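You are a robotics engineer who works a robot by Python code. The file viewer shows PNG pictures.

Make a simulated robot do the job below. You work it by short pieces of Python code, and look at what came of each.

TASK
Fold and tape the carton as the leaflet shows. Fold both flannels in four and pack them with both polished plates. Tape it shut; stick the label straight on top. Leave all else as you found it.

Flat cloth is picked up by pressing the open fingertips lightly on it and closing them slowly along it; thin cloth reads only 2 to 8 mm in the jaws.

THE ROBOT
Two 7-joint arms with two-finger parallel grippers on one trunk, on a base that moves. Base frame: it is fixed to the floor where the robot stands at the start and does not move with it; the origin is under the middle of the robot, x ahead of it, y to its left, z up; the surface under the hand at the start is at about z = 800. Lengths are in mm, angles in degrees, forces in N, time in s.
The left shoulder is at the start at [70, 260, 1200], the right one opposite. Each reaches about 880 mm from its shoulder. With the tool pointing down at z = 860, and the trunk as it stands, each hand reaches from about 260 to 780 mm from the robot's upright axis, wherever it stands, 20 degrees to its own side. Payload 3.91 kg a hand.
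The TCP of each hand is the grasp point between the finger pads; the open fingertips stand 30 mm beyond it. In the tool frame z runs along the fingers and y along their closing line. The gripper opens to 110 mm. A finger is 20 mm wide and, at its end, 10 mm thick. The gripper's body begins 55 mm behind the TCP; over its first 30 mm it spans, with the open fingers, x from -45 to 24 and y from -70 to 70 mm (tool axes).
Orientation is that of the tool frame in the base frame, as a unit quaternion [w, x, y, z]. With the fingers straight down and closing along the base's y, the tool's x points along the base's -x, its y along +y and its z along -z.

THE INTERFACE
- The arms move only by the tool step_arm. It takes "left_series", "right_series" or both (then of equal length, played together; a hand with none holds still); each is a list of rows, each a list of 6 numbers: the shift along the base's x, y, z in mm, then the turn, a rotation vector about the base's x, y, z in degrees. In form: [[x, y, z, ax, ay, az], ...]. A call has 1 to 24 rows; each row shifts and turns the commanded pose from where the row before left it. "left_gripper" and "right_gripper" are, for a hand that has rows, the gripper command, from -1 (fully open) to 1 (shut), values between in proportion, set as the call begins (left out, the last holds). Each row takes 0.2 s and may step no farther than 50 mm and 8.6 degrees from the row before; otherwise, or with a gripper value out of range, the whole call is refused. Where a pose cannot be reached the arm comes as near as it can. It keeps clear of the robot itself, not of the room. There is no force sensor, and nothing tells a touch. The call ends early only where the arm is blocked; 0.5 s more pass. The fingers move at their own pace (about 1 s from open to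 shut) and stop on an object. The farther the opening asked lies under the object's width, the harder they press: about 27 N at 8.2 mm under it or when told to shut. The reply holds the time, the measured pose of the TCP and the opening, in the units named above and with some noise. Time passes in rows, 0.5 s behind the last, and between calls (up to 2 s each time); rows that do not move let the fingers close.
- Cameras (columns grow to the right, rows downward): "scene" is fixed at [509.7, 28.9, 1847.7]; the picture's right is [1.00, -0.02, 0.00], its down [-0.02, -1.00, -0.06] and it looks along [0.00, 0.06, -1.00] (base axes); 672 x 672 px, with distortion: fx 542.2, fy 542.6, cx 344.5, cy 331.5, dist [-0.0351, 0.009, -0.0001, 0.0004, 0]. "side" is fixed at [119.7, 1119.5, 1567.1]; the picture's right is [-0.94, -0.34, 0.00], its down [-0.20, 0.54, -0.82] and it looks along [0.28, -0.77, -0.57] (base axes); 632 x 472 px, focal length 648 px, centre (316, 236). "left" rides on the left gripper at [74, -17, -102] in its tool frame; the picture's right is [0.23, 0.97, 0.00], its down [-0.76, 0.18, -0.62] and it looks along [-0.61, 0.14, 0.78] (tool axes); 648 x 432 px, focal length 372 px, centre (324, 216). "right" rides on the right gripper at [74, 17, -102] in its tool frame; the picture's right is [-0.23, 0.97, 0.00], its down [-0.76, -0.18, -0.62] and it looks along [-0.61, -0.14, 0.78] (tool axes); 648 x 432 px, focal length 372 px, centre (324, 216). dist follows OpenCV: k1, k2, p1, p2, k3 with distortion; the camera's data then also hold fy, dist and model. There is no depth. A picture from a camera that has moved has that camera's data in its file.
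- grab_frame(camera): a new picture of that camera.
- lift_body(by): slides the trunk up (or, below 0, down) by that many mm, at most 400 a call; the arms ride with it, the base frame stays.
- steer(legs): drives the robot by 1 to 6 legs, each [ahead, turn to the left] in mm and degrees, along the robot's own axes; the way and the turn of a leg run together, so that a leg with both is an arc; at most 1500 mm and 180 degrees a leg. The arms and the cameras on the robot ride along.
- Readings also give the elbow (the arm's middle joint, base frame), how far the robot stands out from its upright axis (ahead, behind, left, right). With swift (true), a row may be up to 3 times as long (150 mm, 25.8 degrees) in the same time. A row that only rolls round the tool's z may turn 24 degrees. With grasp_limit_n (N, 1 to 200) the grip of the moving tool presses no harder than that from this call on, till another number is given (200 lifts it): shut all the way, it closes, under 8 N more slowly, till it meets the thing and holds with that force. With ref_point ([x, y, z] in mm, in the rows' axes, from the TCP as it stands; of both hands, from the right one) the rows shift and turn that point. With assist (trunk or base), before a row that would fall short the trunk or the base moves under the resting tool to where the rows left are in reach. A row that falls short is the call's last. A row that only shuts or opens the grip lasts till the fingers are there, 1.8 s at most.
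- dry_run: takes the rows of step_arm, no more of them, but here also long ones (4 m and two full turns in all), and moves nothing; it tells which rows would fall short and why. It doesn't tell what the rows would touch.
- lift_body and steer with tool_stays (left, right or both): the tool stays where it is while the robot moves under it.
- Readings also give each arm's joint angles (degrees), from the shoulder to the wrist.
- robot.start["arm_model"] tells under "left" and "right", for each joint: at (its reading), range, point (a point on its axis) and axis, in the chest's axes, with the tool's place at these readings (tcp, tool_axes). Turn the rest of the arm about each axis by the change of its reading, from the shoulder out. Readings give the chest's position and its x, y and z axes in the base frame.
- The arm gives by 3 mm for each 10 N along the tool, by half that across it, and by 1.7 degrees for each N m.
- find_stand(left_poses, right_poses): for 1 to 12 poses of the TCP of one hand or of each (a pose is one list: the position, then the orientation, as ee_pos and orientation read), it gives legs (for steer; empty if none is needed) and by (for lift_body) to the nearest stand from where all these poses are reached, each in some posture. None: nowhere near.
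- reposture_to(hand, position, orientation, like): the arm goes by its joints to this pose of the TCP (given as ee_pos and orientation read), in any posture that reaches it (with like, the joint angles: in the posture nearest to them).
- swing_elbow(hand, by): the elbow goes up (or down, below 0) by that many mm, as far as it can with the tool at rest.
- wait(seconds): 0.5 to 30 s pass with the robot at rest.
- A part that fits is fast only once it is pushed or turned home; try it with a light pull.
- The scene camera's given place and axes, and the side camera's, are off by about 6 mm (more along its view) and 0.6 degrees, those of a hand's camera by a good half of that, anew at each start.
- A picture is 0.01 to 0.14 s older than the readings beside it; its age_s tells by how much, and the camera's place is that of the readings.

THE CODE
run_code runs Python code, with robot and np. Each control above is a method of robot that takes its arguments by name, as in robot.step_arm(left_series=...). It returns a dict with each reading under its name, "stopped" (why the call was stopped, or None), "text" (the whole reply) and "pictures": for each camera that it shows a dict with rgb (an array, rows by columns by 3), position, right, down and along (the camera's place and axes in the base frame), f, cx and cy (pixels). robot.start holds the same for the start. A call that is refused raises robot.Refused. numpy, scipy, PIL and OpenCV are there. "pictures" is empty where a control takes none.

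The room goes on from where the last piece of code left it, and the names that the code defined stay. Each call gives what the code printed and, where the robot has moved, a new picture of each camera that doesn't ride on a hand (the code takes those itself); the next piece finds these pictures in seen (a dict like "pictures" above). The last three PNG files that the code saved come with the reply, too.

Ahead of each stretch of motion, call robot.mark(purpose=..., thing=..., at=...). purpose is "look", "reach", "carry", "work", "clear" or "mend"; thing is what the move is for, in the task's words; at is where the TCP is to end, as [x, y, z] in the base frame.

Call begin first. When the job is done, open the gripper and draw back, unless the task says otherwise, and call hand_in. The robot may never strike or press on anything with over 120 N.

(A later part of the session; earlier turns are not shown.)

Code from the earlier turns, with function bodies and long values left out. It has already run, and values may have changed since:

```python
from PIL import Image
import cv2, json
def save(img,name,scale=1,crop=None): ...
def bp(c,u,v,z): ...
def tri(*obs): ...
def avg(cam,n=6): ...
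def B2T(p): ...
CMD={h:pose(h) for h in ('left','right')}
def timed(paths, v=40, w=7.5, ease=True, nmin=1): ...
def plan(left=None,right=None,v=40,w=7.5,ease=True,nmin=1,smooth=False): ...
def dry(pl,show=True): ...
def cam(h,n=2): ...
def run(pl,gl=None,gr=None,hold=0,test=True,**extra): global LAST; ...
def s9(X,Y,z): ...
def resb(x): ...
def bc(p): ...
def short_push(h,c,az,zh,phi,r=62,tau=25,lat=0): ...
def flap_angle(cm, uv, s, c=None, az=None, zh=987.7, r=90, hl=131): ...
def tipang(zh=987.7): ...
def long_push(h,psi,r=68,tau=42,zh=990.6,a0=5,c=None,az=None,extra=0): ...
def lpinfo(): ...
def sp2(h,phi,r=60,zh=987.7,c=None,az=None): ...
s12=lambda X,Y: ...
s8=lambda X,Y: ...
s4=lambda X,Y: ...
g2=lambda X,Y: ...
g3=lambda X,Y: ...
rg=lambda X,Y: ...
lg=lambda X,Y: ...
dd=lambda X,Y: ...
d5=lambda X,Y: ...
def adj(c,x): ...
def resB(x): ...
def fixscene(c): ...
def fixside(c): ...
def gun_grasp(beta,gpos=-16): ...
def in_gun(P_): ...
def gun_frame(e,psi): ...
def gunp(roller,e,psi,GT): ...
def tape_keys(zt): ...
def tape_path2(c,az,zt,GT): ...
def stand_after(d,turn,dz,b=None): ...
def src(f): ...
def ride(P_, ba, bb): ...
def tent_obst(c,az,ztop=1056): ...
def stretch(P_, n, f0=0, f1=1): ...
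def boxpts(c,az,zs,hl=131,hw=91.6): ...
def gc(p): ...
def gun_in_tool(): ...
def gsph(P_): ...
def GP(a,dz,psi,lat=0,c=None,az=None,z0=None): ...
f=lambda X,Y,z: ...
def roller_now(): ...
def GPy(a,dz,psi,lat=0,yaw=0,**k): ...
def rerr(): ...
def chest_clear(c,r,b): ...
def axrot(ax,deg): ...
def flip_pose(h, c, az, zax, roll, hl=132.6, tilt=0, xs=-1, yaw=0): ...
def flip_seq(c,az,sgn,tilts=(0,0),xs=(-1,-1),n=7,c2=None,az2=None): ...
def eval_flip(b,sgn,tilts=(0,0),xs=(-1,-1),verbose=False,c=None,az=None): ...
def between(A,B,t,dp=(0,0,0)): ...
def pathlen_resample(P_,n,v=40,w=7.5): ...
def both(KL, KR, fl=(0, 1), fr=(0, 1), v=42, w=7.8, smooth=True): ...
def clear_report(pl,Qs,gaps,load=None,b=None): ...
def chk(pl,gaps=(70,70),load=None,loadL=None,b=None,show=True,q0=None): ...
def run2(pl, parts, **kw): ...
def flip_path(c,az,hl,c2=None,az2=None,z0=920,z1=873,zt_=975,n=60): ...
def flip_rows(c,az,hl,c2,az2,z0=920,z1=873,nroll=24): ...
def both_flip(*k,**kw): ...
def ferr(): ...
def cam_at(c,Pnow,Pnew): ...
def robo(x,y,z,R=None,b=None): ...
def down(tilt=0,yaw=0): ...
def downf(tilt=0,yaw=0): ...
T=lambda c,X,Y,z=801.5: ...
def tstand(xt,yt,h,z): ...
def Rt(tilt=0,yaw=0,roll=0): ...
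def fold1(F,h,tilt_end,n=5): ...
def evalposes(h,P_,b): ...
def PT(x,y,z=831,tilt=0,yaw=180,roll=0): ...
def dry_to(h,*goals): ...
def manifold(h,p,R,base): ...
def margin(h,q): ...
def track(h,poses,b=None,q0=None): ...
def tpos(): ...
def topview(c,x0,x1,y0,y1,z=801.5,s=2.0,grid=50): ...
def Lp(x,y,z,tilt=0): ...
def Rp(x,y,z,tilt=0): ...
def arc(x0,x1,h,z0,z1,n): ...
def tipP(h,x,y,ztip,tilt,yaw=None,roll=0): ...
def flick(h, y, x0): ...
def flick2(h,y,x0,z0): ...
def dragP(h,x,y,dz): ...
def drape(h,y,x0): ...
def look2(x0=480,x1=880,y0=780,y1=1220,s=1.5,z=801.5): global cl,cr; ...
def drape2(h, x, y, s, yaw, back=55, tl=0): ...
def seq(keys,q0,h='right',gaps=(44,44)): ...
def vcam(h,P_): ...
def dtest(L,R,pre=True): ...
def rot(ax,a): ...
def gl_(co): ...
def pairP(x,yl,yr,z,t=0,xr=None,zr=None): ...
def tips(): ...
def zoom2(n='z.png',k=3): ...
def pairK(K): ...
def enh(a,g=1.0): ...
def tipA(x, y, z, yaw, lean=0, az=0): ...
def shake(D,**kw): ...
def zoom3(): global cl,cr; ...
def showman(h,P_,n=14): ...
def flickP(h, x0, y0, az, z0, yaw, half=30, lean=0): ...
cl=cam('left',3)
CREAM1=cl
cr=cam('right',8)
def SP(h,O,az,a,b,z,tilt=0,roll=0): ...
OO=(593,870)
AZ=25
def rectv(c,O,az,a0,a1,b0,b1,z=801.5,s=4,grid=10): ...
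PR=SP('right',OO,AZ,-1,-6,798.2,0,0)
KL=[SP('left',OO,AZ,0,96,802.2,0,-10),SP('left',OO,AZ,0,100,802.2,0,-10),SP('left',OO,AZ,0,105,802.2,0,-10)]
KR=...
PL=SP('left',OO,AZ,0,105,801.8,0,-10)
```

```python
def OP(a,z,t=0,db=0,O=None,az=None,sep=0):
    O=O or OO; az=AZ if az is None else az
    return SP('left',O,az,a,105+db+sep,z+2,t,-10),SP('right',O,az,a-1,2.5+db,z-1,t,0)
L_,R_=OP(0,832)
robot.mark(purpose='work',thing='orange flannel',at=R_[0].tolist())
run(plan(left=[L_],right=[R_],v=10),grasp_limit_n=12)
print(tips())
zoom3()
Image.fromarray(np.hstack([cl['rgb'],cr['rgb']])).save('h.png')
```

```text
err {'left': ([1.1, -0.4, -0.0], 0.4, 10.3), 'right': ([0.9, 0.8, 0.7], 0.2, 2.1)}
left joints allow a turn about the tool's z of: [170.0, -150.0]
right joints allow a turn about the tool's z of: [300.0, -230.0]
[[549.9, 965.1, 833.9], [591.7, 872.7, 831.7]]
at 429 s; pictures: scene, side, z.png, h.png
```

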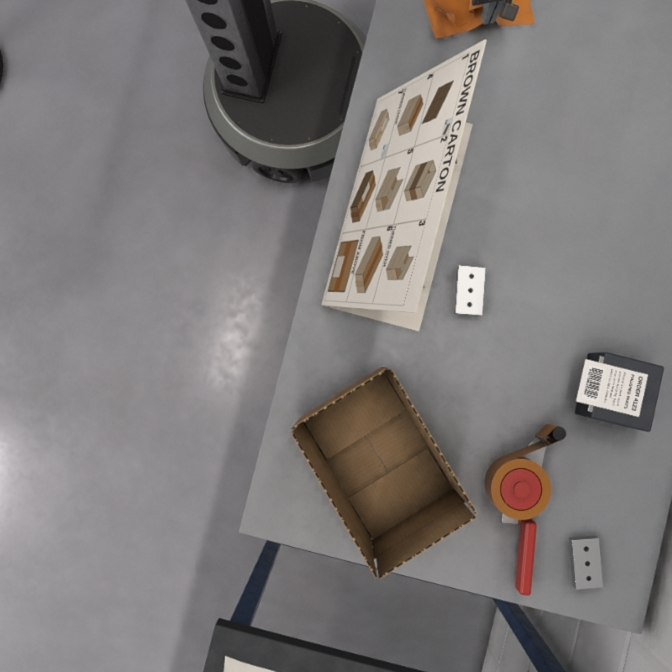

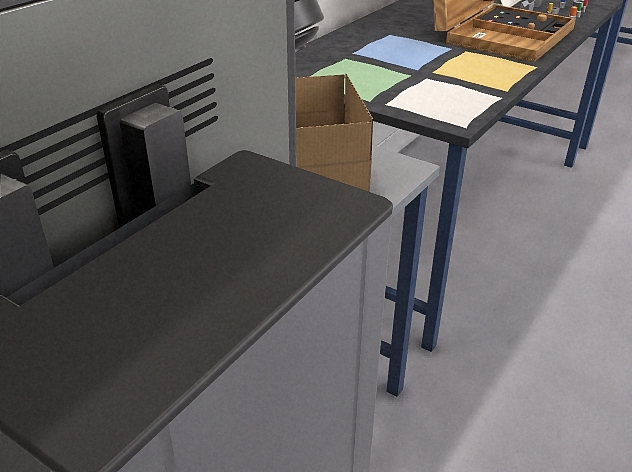

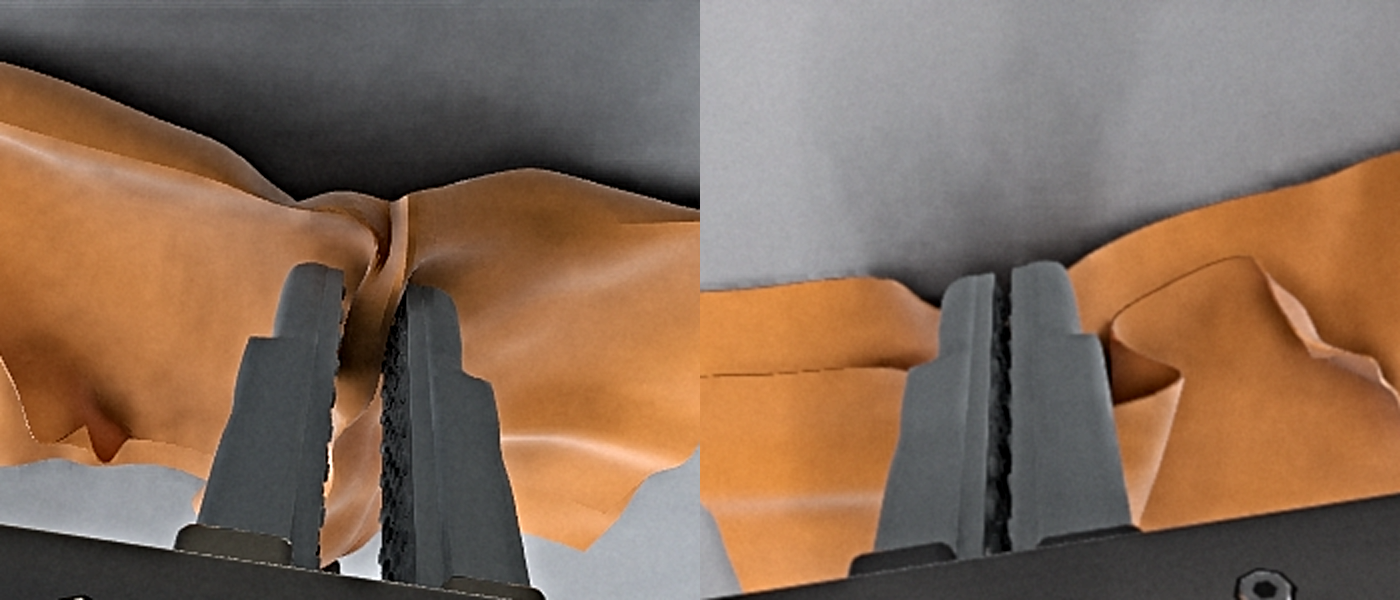

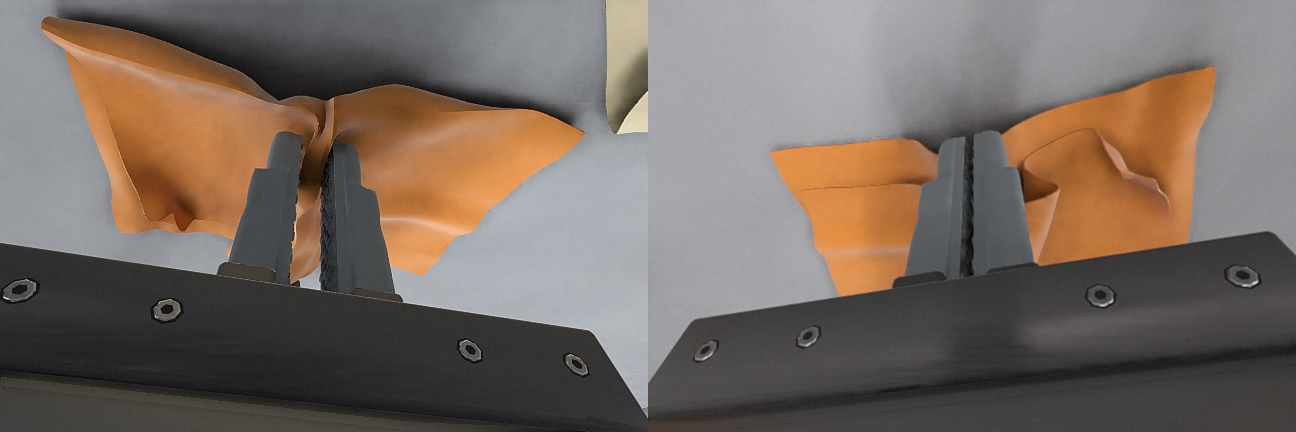

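```python
K=[OP(0,880),OP(0,925,O=(605,872),az=22),OP(0,955,O=(650,878),az=10),OP(0,955,O=(700,880),az=0)]
pl=plan(left=[k[0] for k in K],right=[k[1] for k in K],v=22,w=4,smooth=True)
chk(pl,gaps=(10,2)); print(dry(pl,False)['text'][:200])
robot.mark(purpose='work',thing='orange flannel',at=K[-1][1][0].tolist())
run(pl,hold=1)
print(tips())
zoom3()
Image.fromarray(np.hstack([cl['rgb'],cr['rgb']])).save('h.png')
```

```text
n 13 {'pair': (28, 7), 'Ltable': (40, 0), 'Rtable': (37, 0)} {'left': (20, [78, -3, -109, 50, -60, 8, 56]), 'right': (6, [74, 4, -95, 52, -75, -9, 48])}
every row is in reach
err {'left': ([1.1, -0.7, -0.0], 0.3, 10.4), 'right': ([0.8, 0.3, 1.2], 0.3, 2.1)}
left joints allow a turn about the tool's z of: [170.0, -150.0]
right joints allow a turn about the tool's z of: [130.0, -250.0]
[[701.3, 984.6, 956.9], [699.7, 882.9, 955.2]]
at 432 s; pictures: scene, side, z.png, h.png
```

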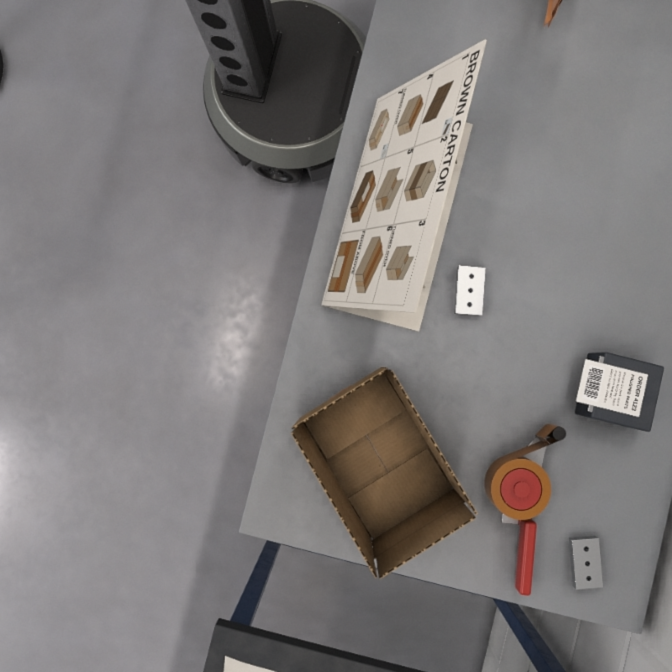

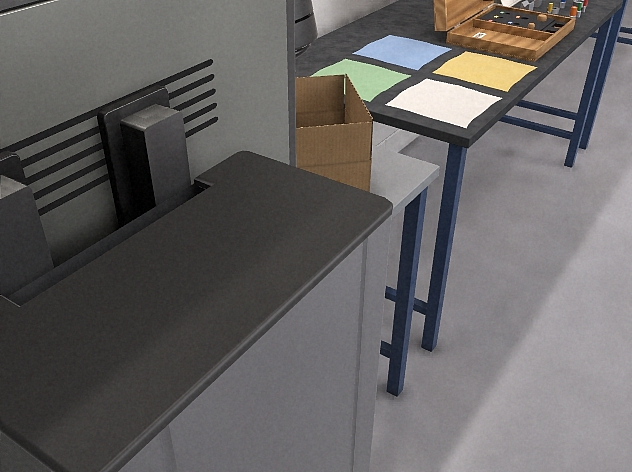

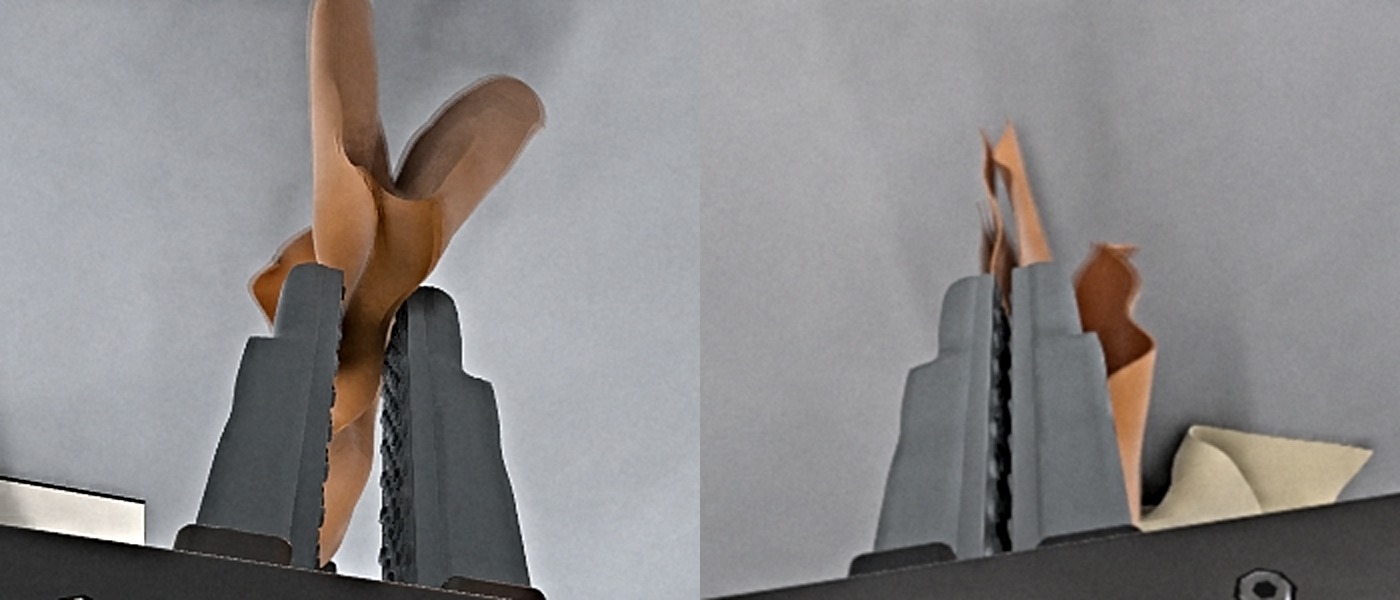

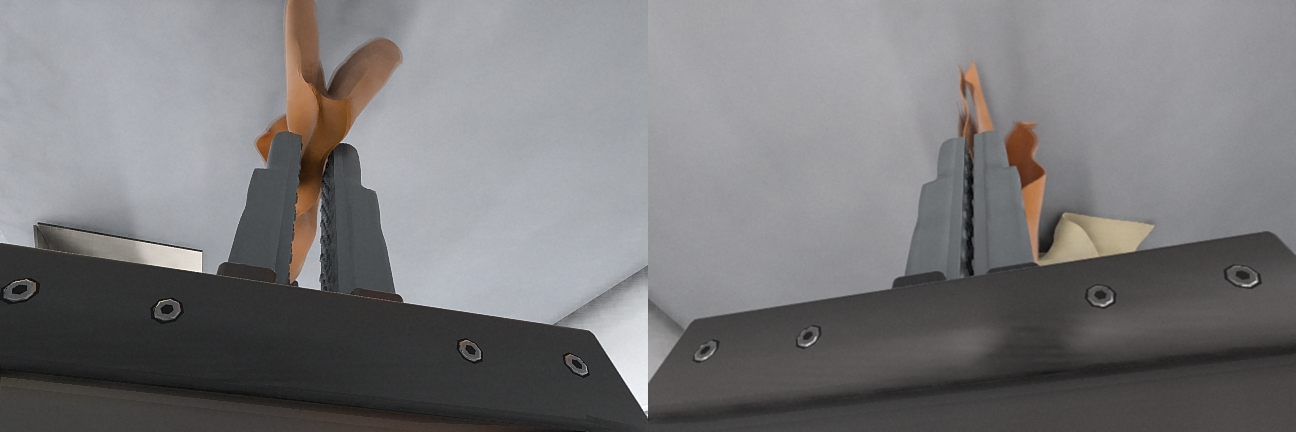

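```python
cl=cam('left',4); cr=cam('right',4); sc=fixscene(avg('scene',4))
Image.fromarray(np.hstack([enh(cv2.resize(c['rgb'][0:300,x0:x0+230],None,fx=3,fy=3,interpolation=cv2.INTER_CUBIC),0.6) for c,x0 in ((cl,200),(cr,230))])).save('z.png')
save(sc,'s.png',8,(510,0,600,50))
```

```text
at 433 s; pictures: z.png, s.png
```

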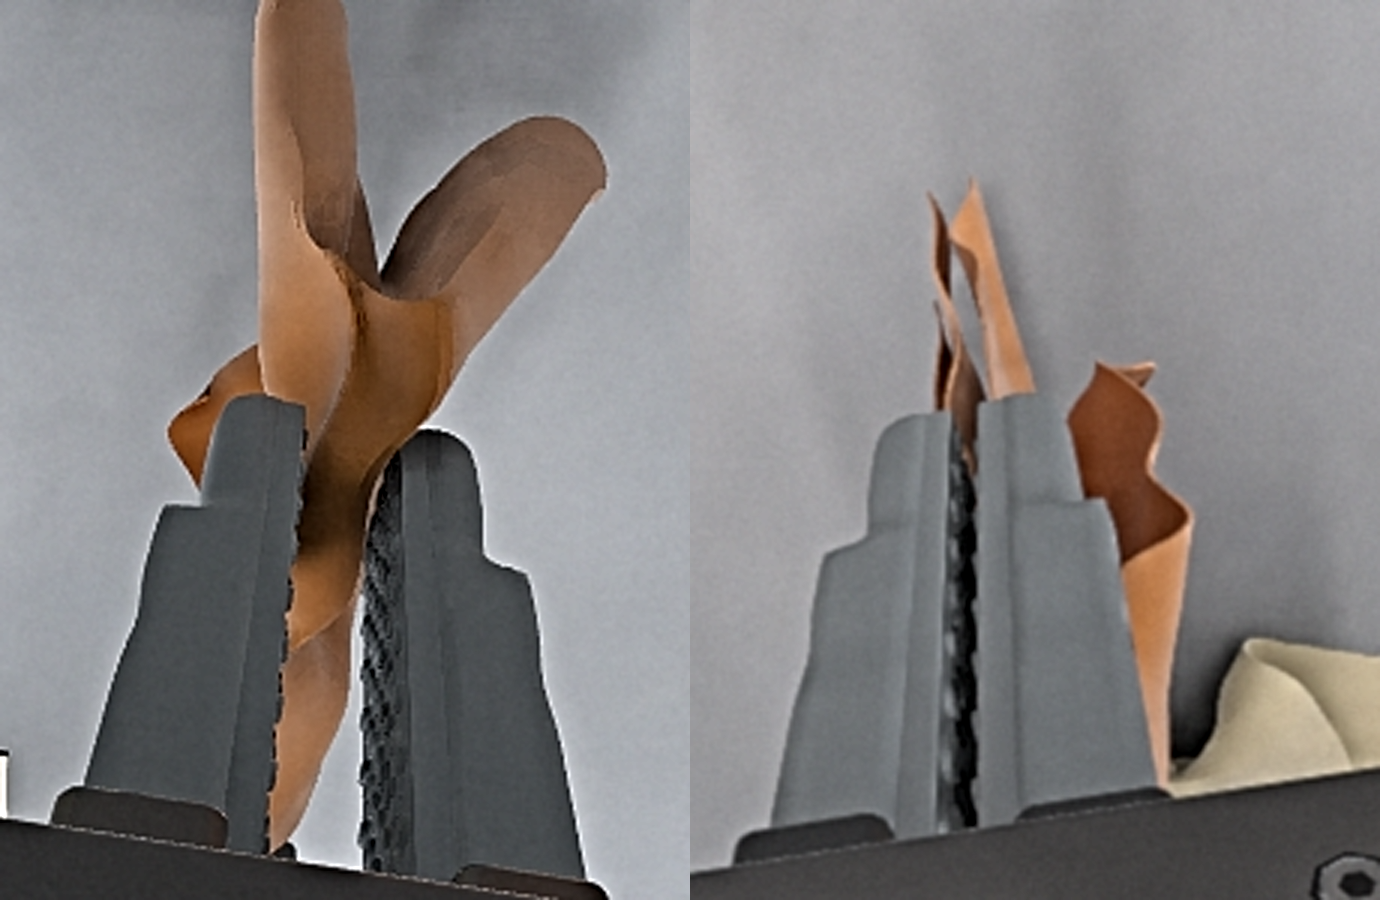

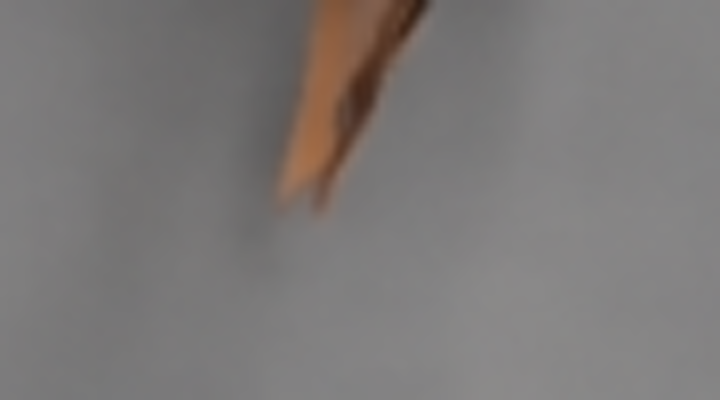

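```python
print('inner near',[ (B2T(p).round(),e) for p,e in [tri((cr,230+(975-690)/3,180/3),(sc,510+278/8,208/8))]])
print('inner far',[ (B2T(p).round(),e) for p,e in [tri((cr,230+(930-690)/3,192/3),(sc,510+320/8,215/8))]])
for nm,(u,v) in dict(outerfar=(937,300),on1=(1100,363),on2=(1153,365),bulge=(1190,520)).items():
    print(nm,[B2T(bp(cr,230+(u-690)/3,v/3,z)).round().tolist() for z in (825,845,870,900,930)])
for nm,(u,v) in dict(lb=(168,430),lb2=(258,345),foldfar=(560,118),foldnear=(300,0)).items():
    print(nm,[B2T(bp(cl,200+u/3,v/3,z)).round().tolist() for z in (825,845,870,900,930)])
```

```text
inner near [(array([701., 872., 857.]), [2.4, 2.4])]
inner far [(array([711., 872., 857.]), [2.7, 2.7])]
outerfar [[716.0, 906.0, 825.0], [714.0, 899.0, 845.0], [711.0, 889.0, 870.0], [707.0, 878.0, 900.0], [703.0, 867.0, 930.0]]
on1 [[680.0, 931.0, 825.0], [681.0, 921.0, 845.0], [681.0, 910.0, 870.0], [682.0, 896.0, 900.0], [682.0, 882.0, 930.0]]
on2 [[668.0, 934.0, 825.0], [669.0, 925.0, 845.0], [671.0, 913.0, 870.0], [672.0, 898.0, 900.0], [674.0, 884.0, 930.0]]
bulge [[664.0, 982.0, 825.0], [665.0, 968.0, 845.0], [667.0, 952.0, 870.0], [669.0, 932.0, 900.0], [672.0, 912.0, 930.0]]
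lb [[667.0, 881.0, 825.0], [669.0, 897.0, 845.0], [671.0, 918.0, 870.0], [673.0, 942.0, 900.0], [676.0, 966.0, 930.0]]
lb2 [[687.0, 914.0, 825.0], [687.0, 928.0, 845.0], [687.0, 944.0, 870.0], [687.0, 965.0, 900.0], [687.0, 985.0, 930.0]]
foldfar [[742.0, 986.0, 825.0], [737.0, 994.0, 845.0], [732.0, 1003.0, 870.0], [725.0, 1015.0, 900.0], [719.0, 1026.0, 930.0]]
foldnear [[683.0, 996.0, 825.0], [683.0, 1003.0, 845.0], [684.0, 1011.0, 870.0], [685.0, 1021.0, 900.0], [685.0, 1032.0, 930.0]]
at 433 s; pictures: none, as the robot has not moved
```

```python
def layK(db,x0=755):
    K=[(730,945,6,0.5),(x0,922,12,1),(x0-8,898,16,1),(x0-45,860,24,1),(x0-85,830,30,1),(x0-115,818,32,1),(x0-140,815,32,1)]
    A=[OP(0,z,t,O=(x,880+db*f),az=0) for x,z,t,f in K]
    return plan(left=[k[0] for k in A],right=[k[1] for k in A],v=18,w=4,smooth=True)
for db in (0,-20,-40,-60):
    pl=layK(db); chk(pl,gaps=(10,2)); print(dry(pl,False)['text'][:200])
```

```text
n 16 {'pair': (28, 0), 'Ltable': (6, 15), 'Rtable': (5, 15)} {'left': (17, [59, 5, -122, 77, -21, -48, 52]), 'right': (13, [57, 13, -116, 82, -31, -56, 54])}
every row is in reach
n 16 {'pair': (28, 0), 'Ltable': (6, 15), 'Rtable': (5, 15), 'Rleaflet': (57, 13)} {'left': (13, [59, 2, -122, 75, -23, -47, 54]), 'right': (13, [57, 16, -117, 84, -29, -56, 51])}
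every row is in reach
n 16 {'pair': (28, 0), 'Ltable': (6, 15), 'Rtable': (5, 15), 'Rleaflet': (43, 12)} {'left': (9, [59, -1, -122, 72, -25, -46, 56]), 'right': (13, [57, 19, -117, 86, -26, -55, 48])}
every row is in reach
n 17 {'pair': (28, 0), 'Ltable': (6, 16), 'Rtable': (5, 16), 'Rleaflet': (27, 13)} {'left': (3, [58, -4, -120, 69, -26, -46, 56]), 'right': (13, [57, 22, -117, 87, -23, -55, 45])}
every row is in reach
at 433 s; pictures: scene, side
```

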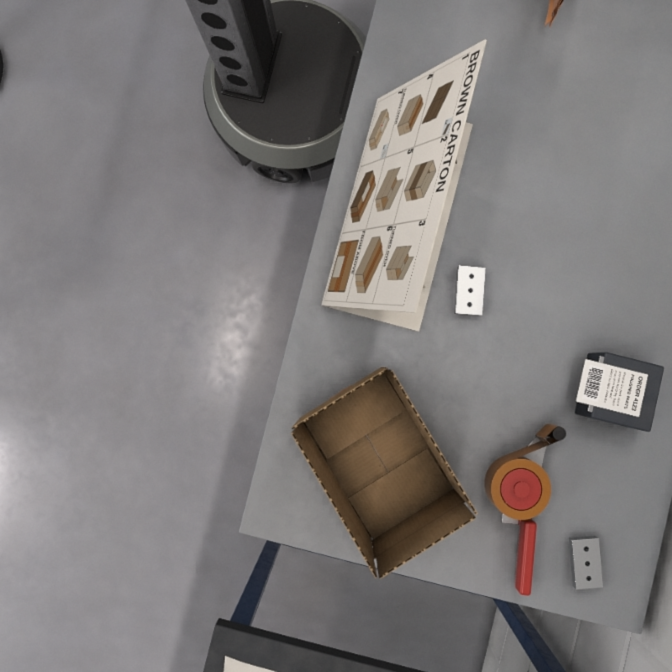

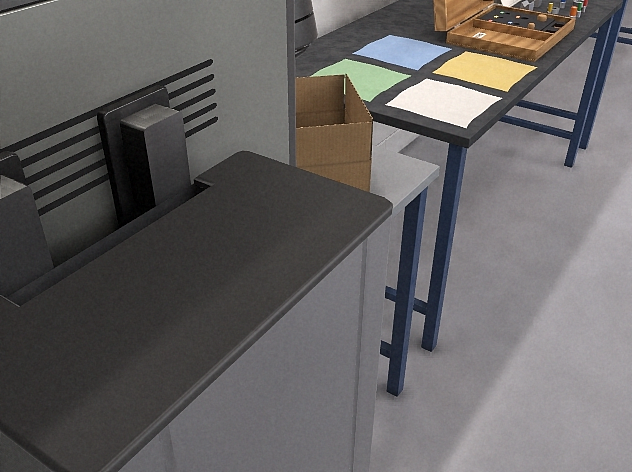

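```python
def layK(db):
    K=[(740,955,7,0.6),(768,948,13,1),(760,926,15,1),(738,900,19,1),(702,862,25,1),(667,832,30,1),(637,818,32,1),(612,815,32,1)]
    A=[OP(0,z,t,O=(x,880+db*f),az=0) for x,z,t,f in K]
    return plan(left=[k[0] for k in A],right=[k[1] for k in A],v=16,w=4,smooth=True)
pl=layK(-25); chk(pl,gaps=(10,2))
robot.mark(purpose='work',thing='orange flannel',at=pl['right'][-1][0].tolist())
run(pl)
print(tips())
look2(520,860,780,1080,2)
```

```text
n 20 {'pair': (28, 0), 'Ltable': (6, 19), 'Rtable': (5, 19), 'Rleaflet': (55, 16)} {'left': (13, [59, 1, -122, 75, -24, -48, 55]), 'right': (13, [57, 17, -117, 85, -28, -56, 50])}
err {'left': ([1.1, -0.4, 0.1], 0.3, 10.1), 'right': ([1.3, 0.3, 1.0], 0.5, 2.1)}
left joints allow a turn about the tool's z of: [180.0, -150.0]
right joints allow a turn about the tool's z of: [270.0, -250.0]
[[613.2, 959.9, 817.2], [612.1, 858.1, 814.9]]
at 437 s; pictures: scene, side, t.png, h.png
```

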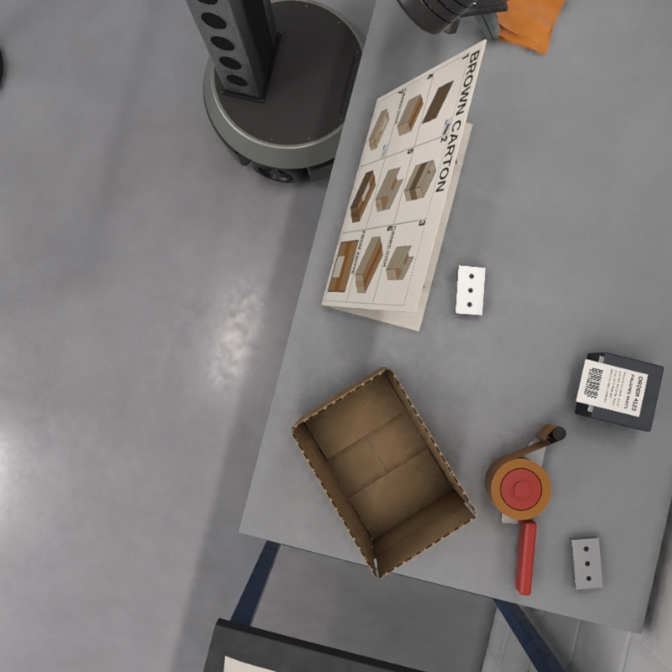

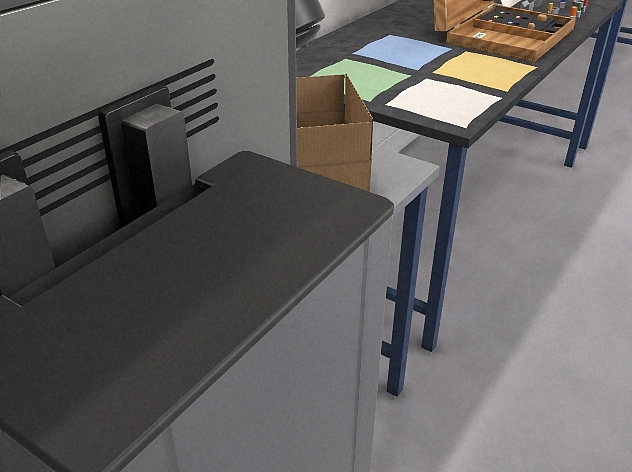

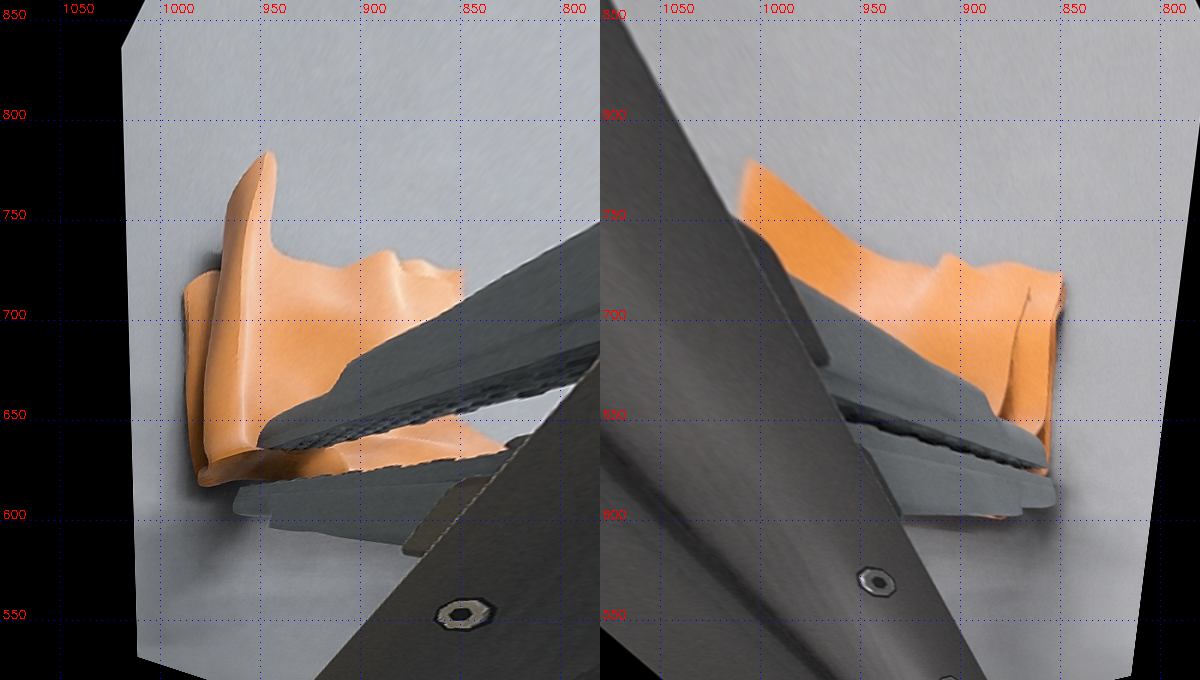

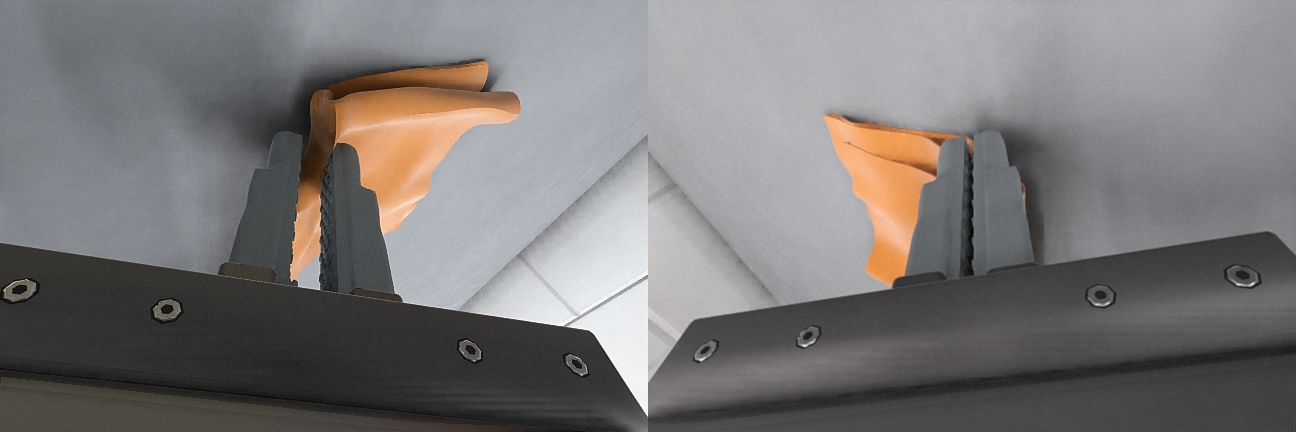

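```python
K=[OP(0,815,32,O=(612,855),az=0),OP(0,815,32,O=(612,855),az=0),OP(0,815,32,O=(609,855),az=0),OP(0,817,32,O=(600,855),az=0),OP(0,821,32,O=(588,855),az=0),OP(0,830,31,O=(574,855),az=0),OP(0,848,28,O=(562,858),az=0),OP(0,872,24,O=(560,864),az=0),OP(0,892,20,O=(562,872),az=0)]
pl={'left':[k[0] for k in K],'right':[k[1] for k in K]}
chk(pl,gaps=(26,16))
robot.mark(purpose='clear',thing='orange flannel',at=pl['right'][-1][0].tolist())
run(pl,gl=26,gr=16,grasp_limit_n=200)
print(tips())
look2(520,860,780,1080,2)
```

```text
n 9 {'pair': (28, 0), 'Ltable': (2, 2), 'Rtable': (2, 2)} {'left': (21, [63, 8, -106, 94, -54, -46, 72]), 'right': (9, [55, 17, -93, 98, -75, -55, 75])}
err {'left': ([0.8, -0.5, -0.1], 0.3, 26.0), 'right': ([0.8, 1.1, 0.8], 0.2, 16.0)}
left joints allow a turn about the tool's z of: [170.0, -150.0]
right joints allow a turn about the tool's z of: [100.0, -270.0]
[[563.0, 976.8, 894.0], [561.5, 875.9, 891.8]]
at 440 s; pictures: scene, side, t.png, h.png
```

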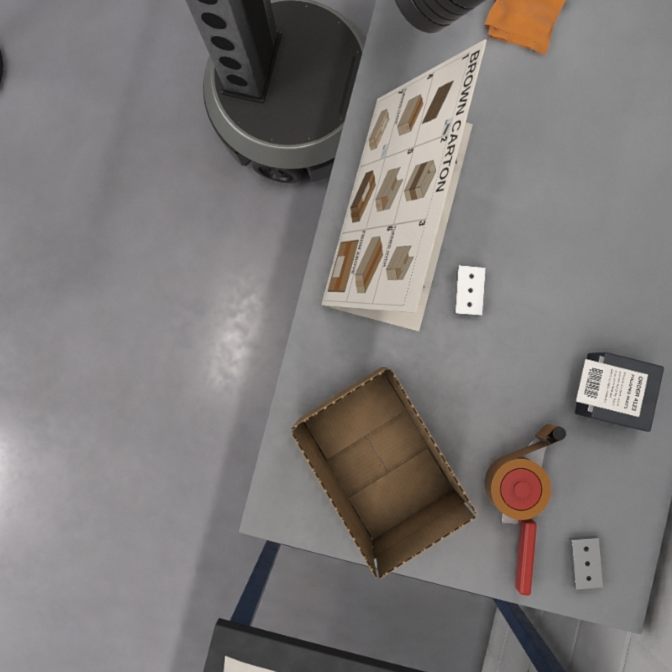

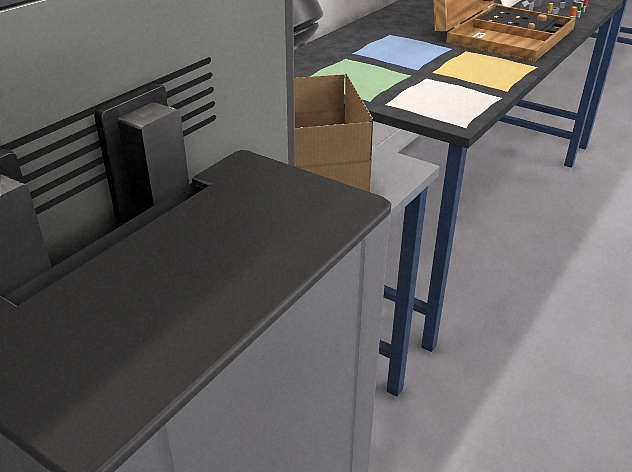

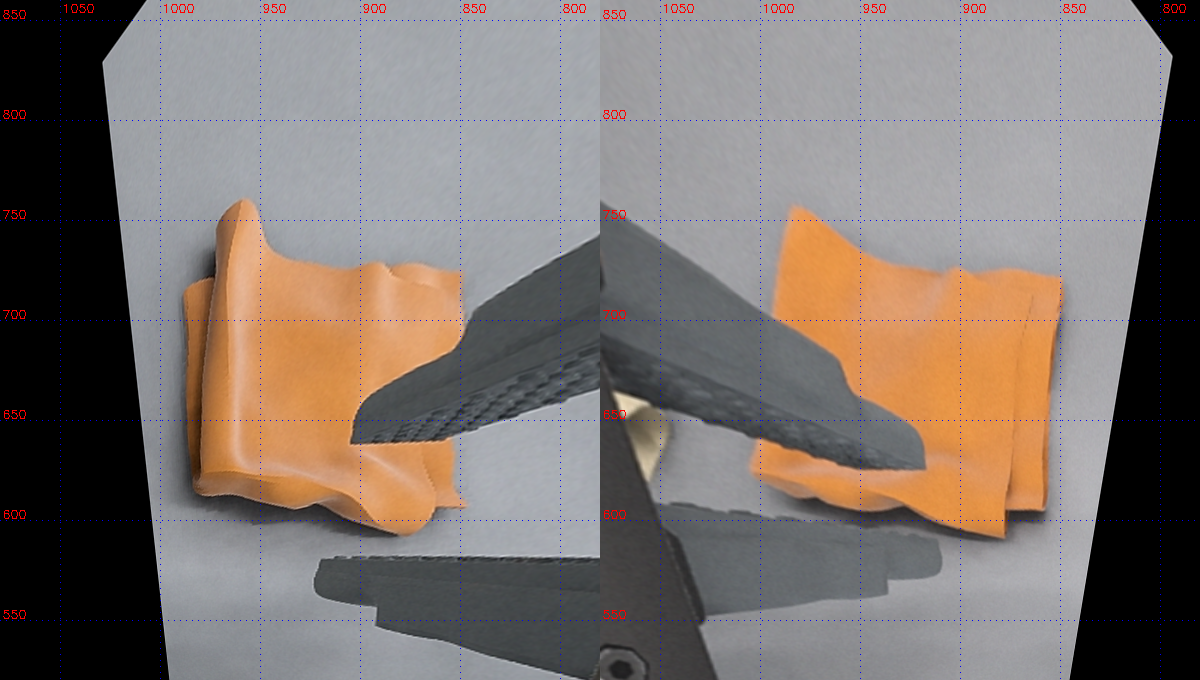

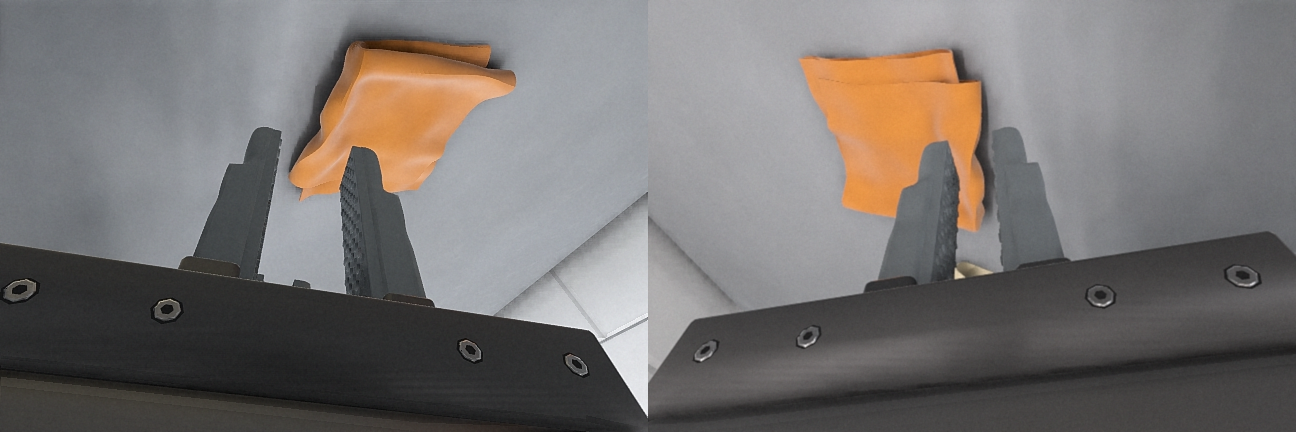

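```python
print(type(CREAM1), len(CREAM1) if not isinstance(CREAM1,dict) else CREAM1.keys())
cs_=CREAM1 if isinstance(CREAM1,(list,tuple)) else [CREAM1]
Image.fromarray(np.hstack([enh(topview(c,500,820,980,1260,s=2.5),0.8) for c in cs_])).save('t.png')
Image.fromarray(np.hstack([enh(c['rgb'],0.8) for c in cs_])).save('h.png')
print([B2T(c['position']).round() for c in cs_])
```

```text
<class 'dict'> dict_keys(['position', 'right', 'down', 'along', 'f', 'cx', 'cy', 'age_s', 'rgb'])
[array([ 540., 1244., 1054.])]
at 440 s; pictures: t.png, h.png
```

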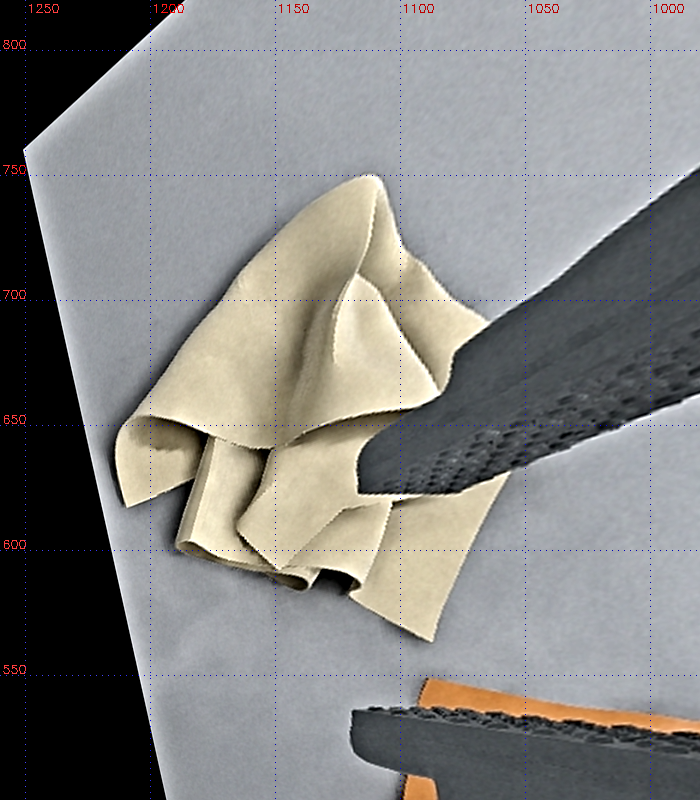

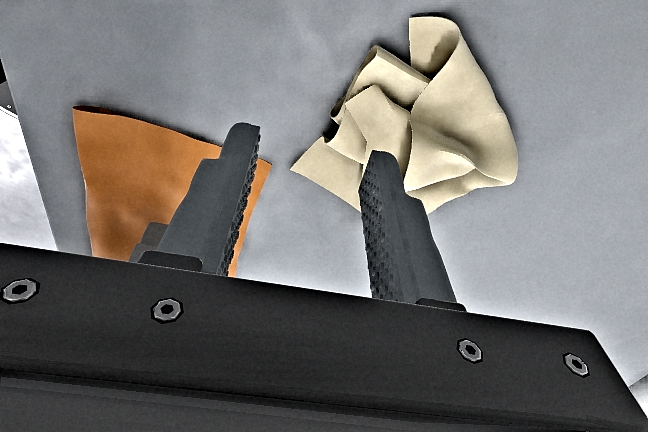

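```python
PL=tipP('left',560,1185,885,14,270,-6); PR=tipP('right',540,1065,880,14,90,6)
pl=plan(left=[PL],right=[PR]); chk(pl,gaps=(70,70)); print(dry(pl,False)['text'][:300])
for P1,P2 in [(tipP('left',625,1195,801,0,270,-6),tipP('right',580,1088,801,0,90,6))]:
    p2=timed({'left':[PL,P1],'right':[PR,P2]}); q=chk(pl,show=False); chk(p2,q0={h:q[h][-1] for h in q})
```

```text
n 7 {'pair': (30, 0)} {'left': (32, [69, 34, -115, 104, -43, -35, 58]), 'right': (12, [56, -7, -95, 74, -67, -45, 72])}
every row is in reach
n 4 {'pair': (37, 3), 'Ltable': (-3, 3), 'Rtable': (-3, 3)} {'left': (32, [64, 20, -115, 62, -45, -3, 44]), 'right': (0, [45, -22, -59, 18, -46, -44, 6])}
at 440 s; pictures: scene, side
```

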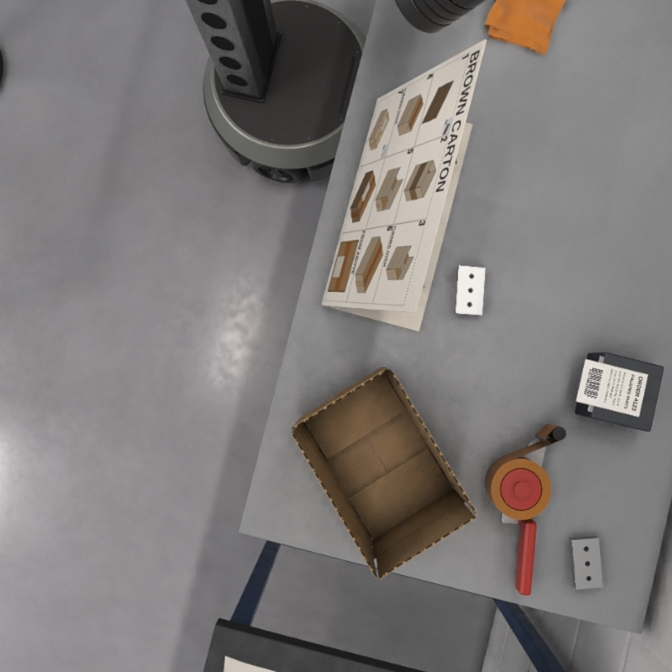

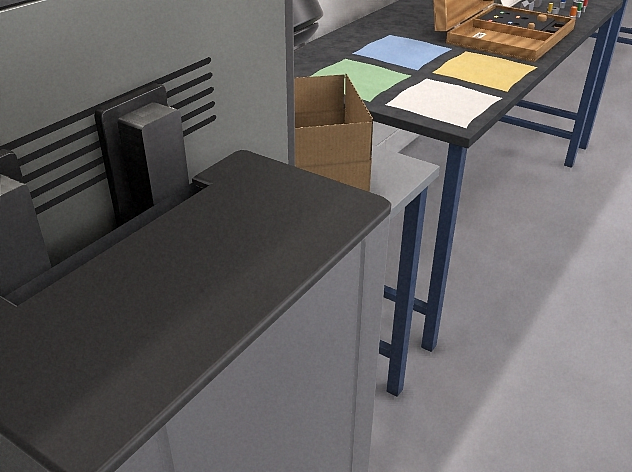

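```python
PL=tipP('left',545,1175,868,14,270,-6); PR=SP('right',(535,1060),-20,0,0,868,8,12)
pl=plan(left=[PL],right=[PR]); chk(pl,gaps=(70,70))
robot.mark(purpose='mend',thing='cream flannel',at=PR[0].tolist())
run(pl,gl=44,gr=44)
cl=cam('left',4); cr=cam('right',4)
Image.fromarray(np.hstack([enh(topview(c,520,800,1000,1250,s=2.6),0.8) for c in (cl,cr)])).save('t.png')
Image.fromarray(np.hstack([enh(c['rgb'],0.8) for c in (cl,cr)])).save('h.png')
CREAM2=(cl,cr)
```

```text
n 6 {'pair': (28, 0), 'Ltable': (54, 5), 'Rtable': (58, 5)} {'left': (30, [67, 32, -117, 104, -41, -38, 58]), 'right': (12, [52, -4, -91, 74, -64, -45, 84])}
err {'left': ([0.3, -1.3, 0.6], 0.4, 44.1), 'right': ([0.8, -0.2, 1.0], 0.5, 44.1)}
left joints allow a turn about the tool's z of: [240.0, -130.0]
right joints allow a turn about the tool's z of: [150.0, -300.0]
at 442 s; pictures: scene, side, t.png, h.png
```

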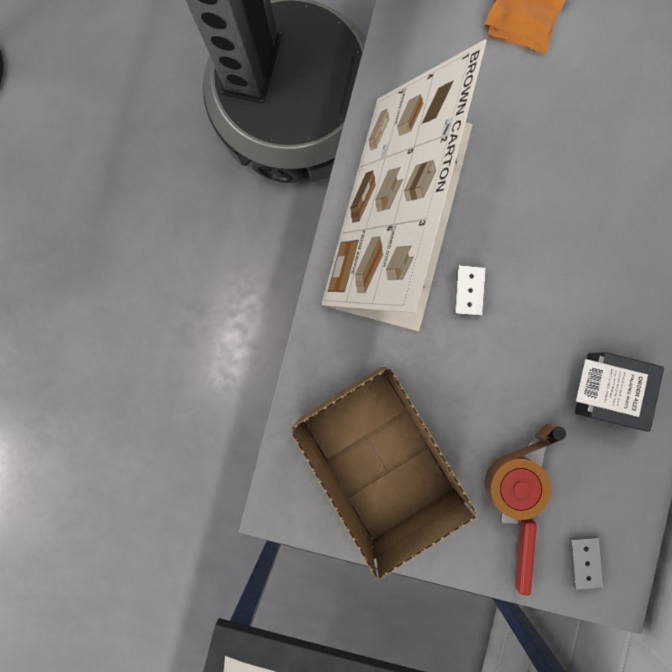

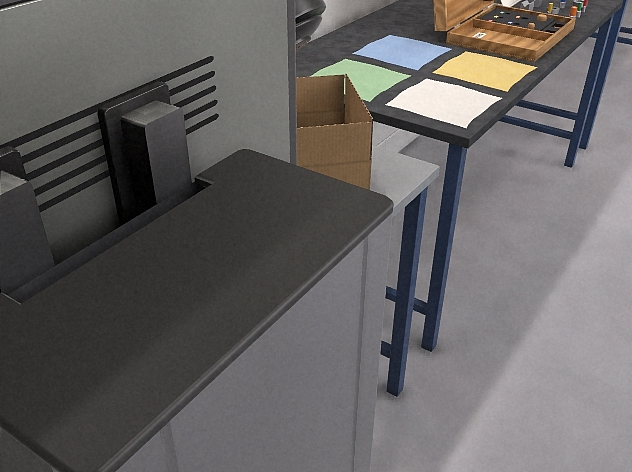

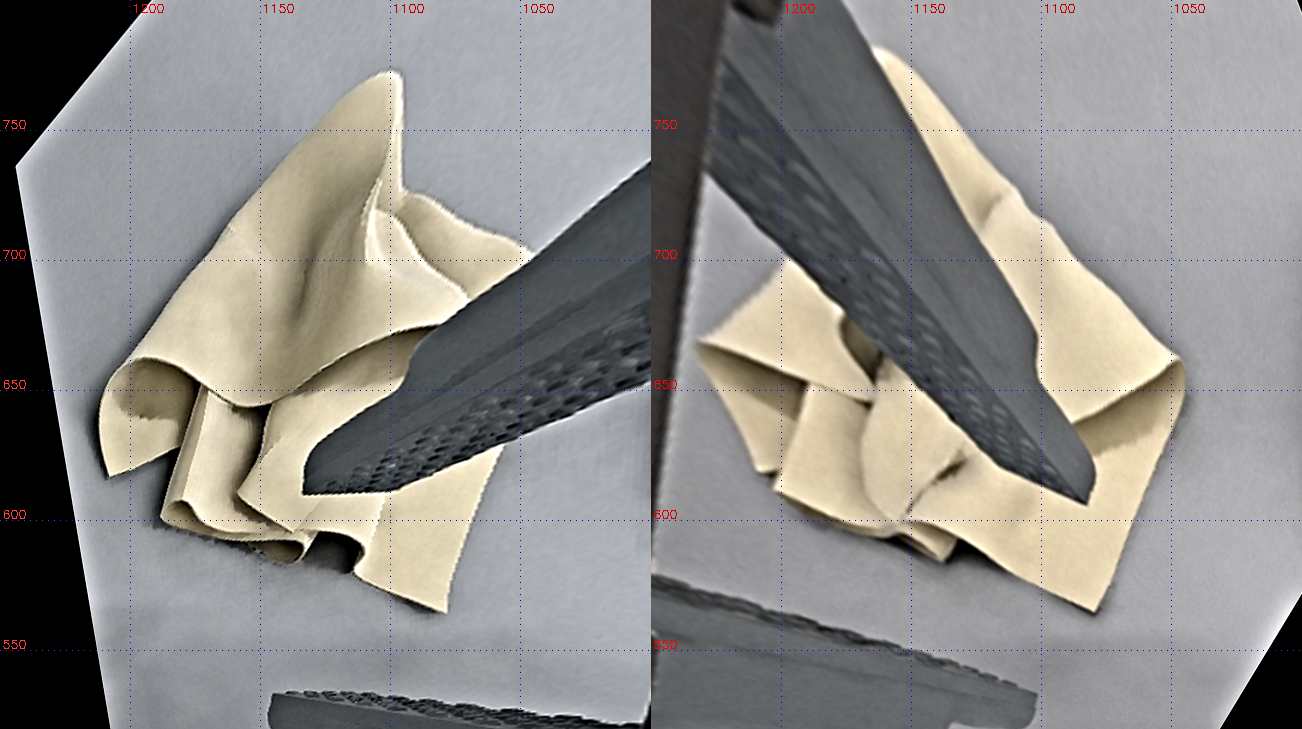

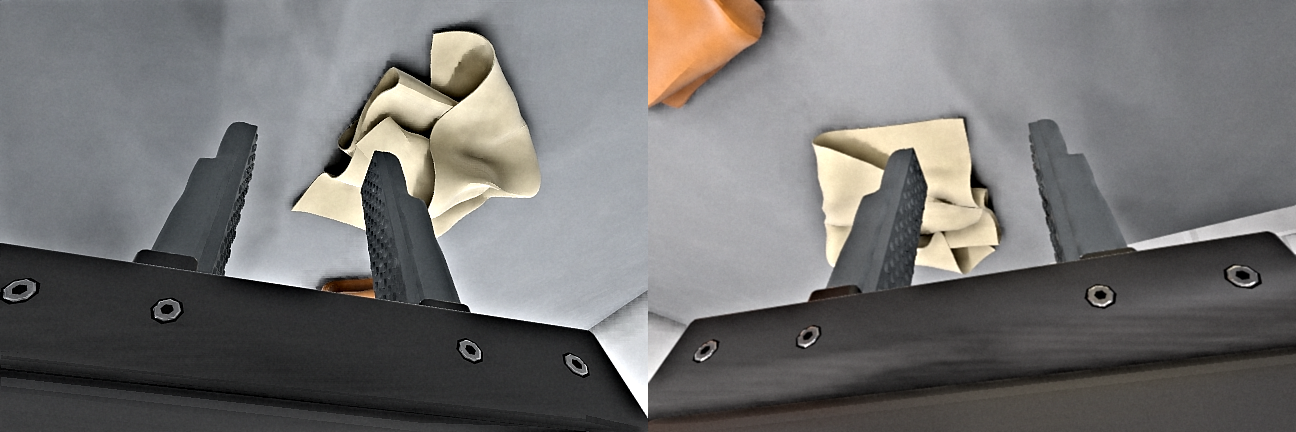

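```python
cl=cam('left',8); cr=cam('right',8); CREAM2=(cl,cr)
save(enh(cv2.resize(cl['rgb'][15:250,280:555],None,fx=4.5,fy=4.5,interpolation=cv2.INTER_CUBIC),0.6),'a.png')
save(enh(cv2.resize(cr['rgb'][100:290,150:370],None,fx=5,fy=5,interpolation=cv2.INTER_CUBIC),0.6),'b.png')
```

```text
at 442 s; pictures: a.png, b.png
```

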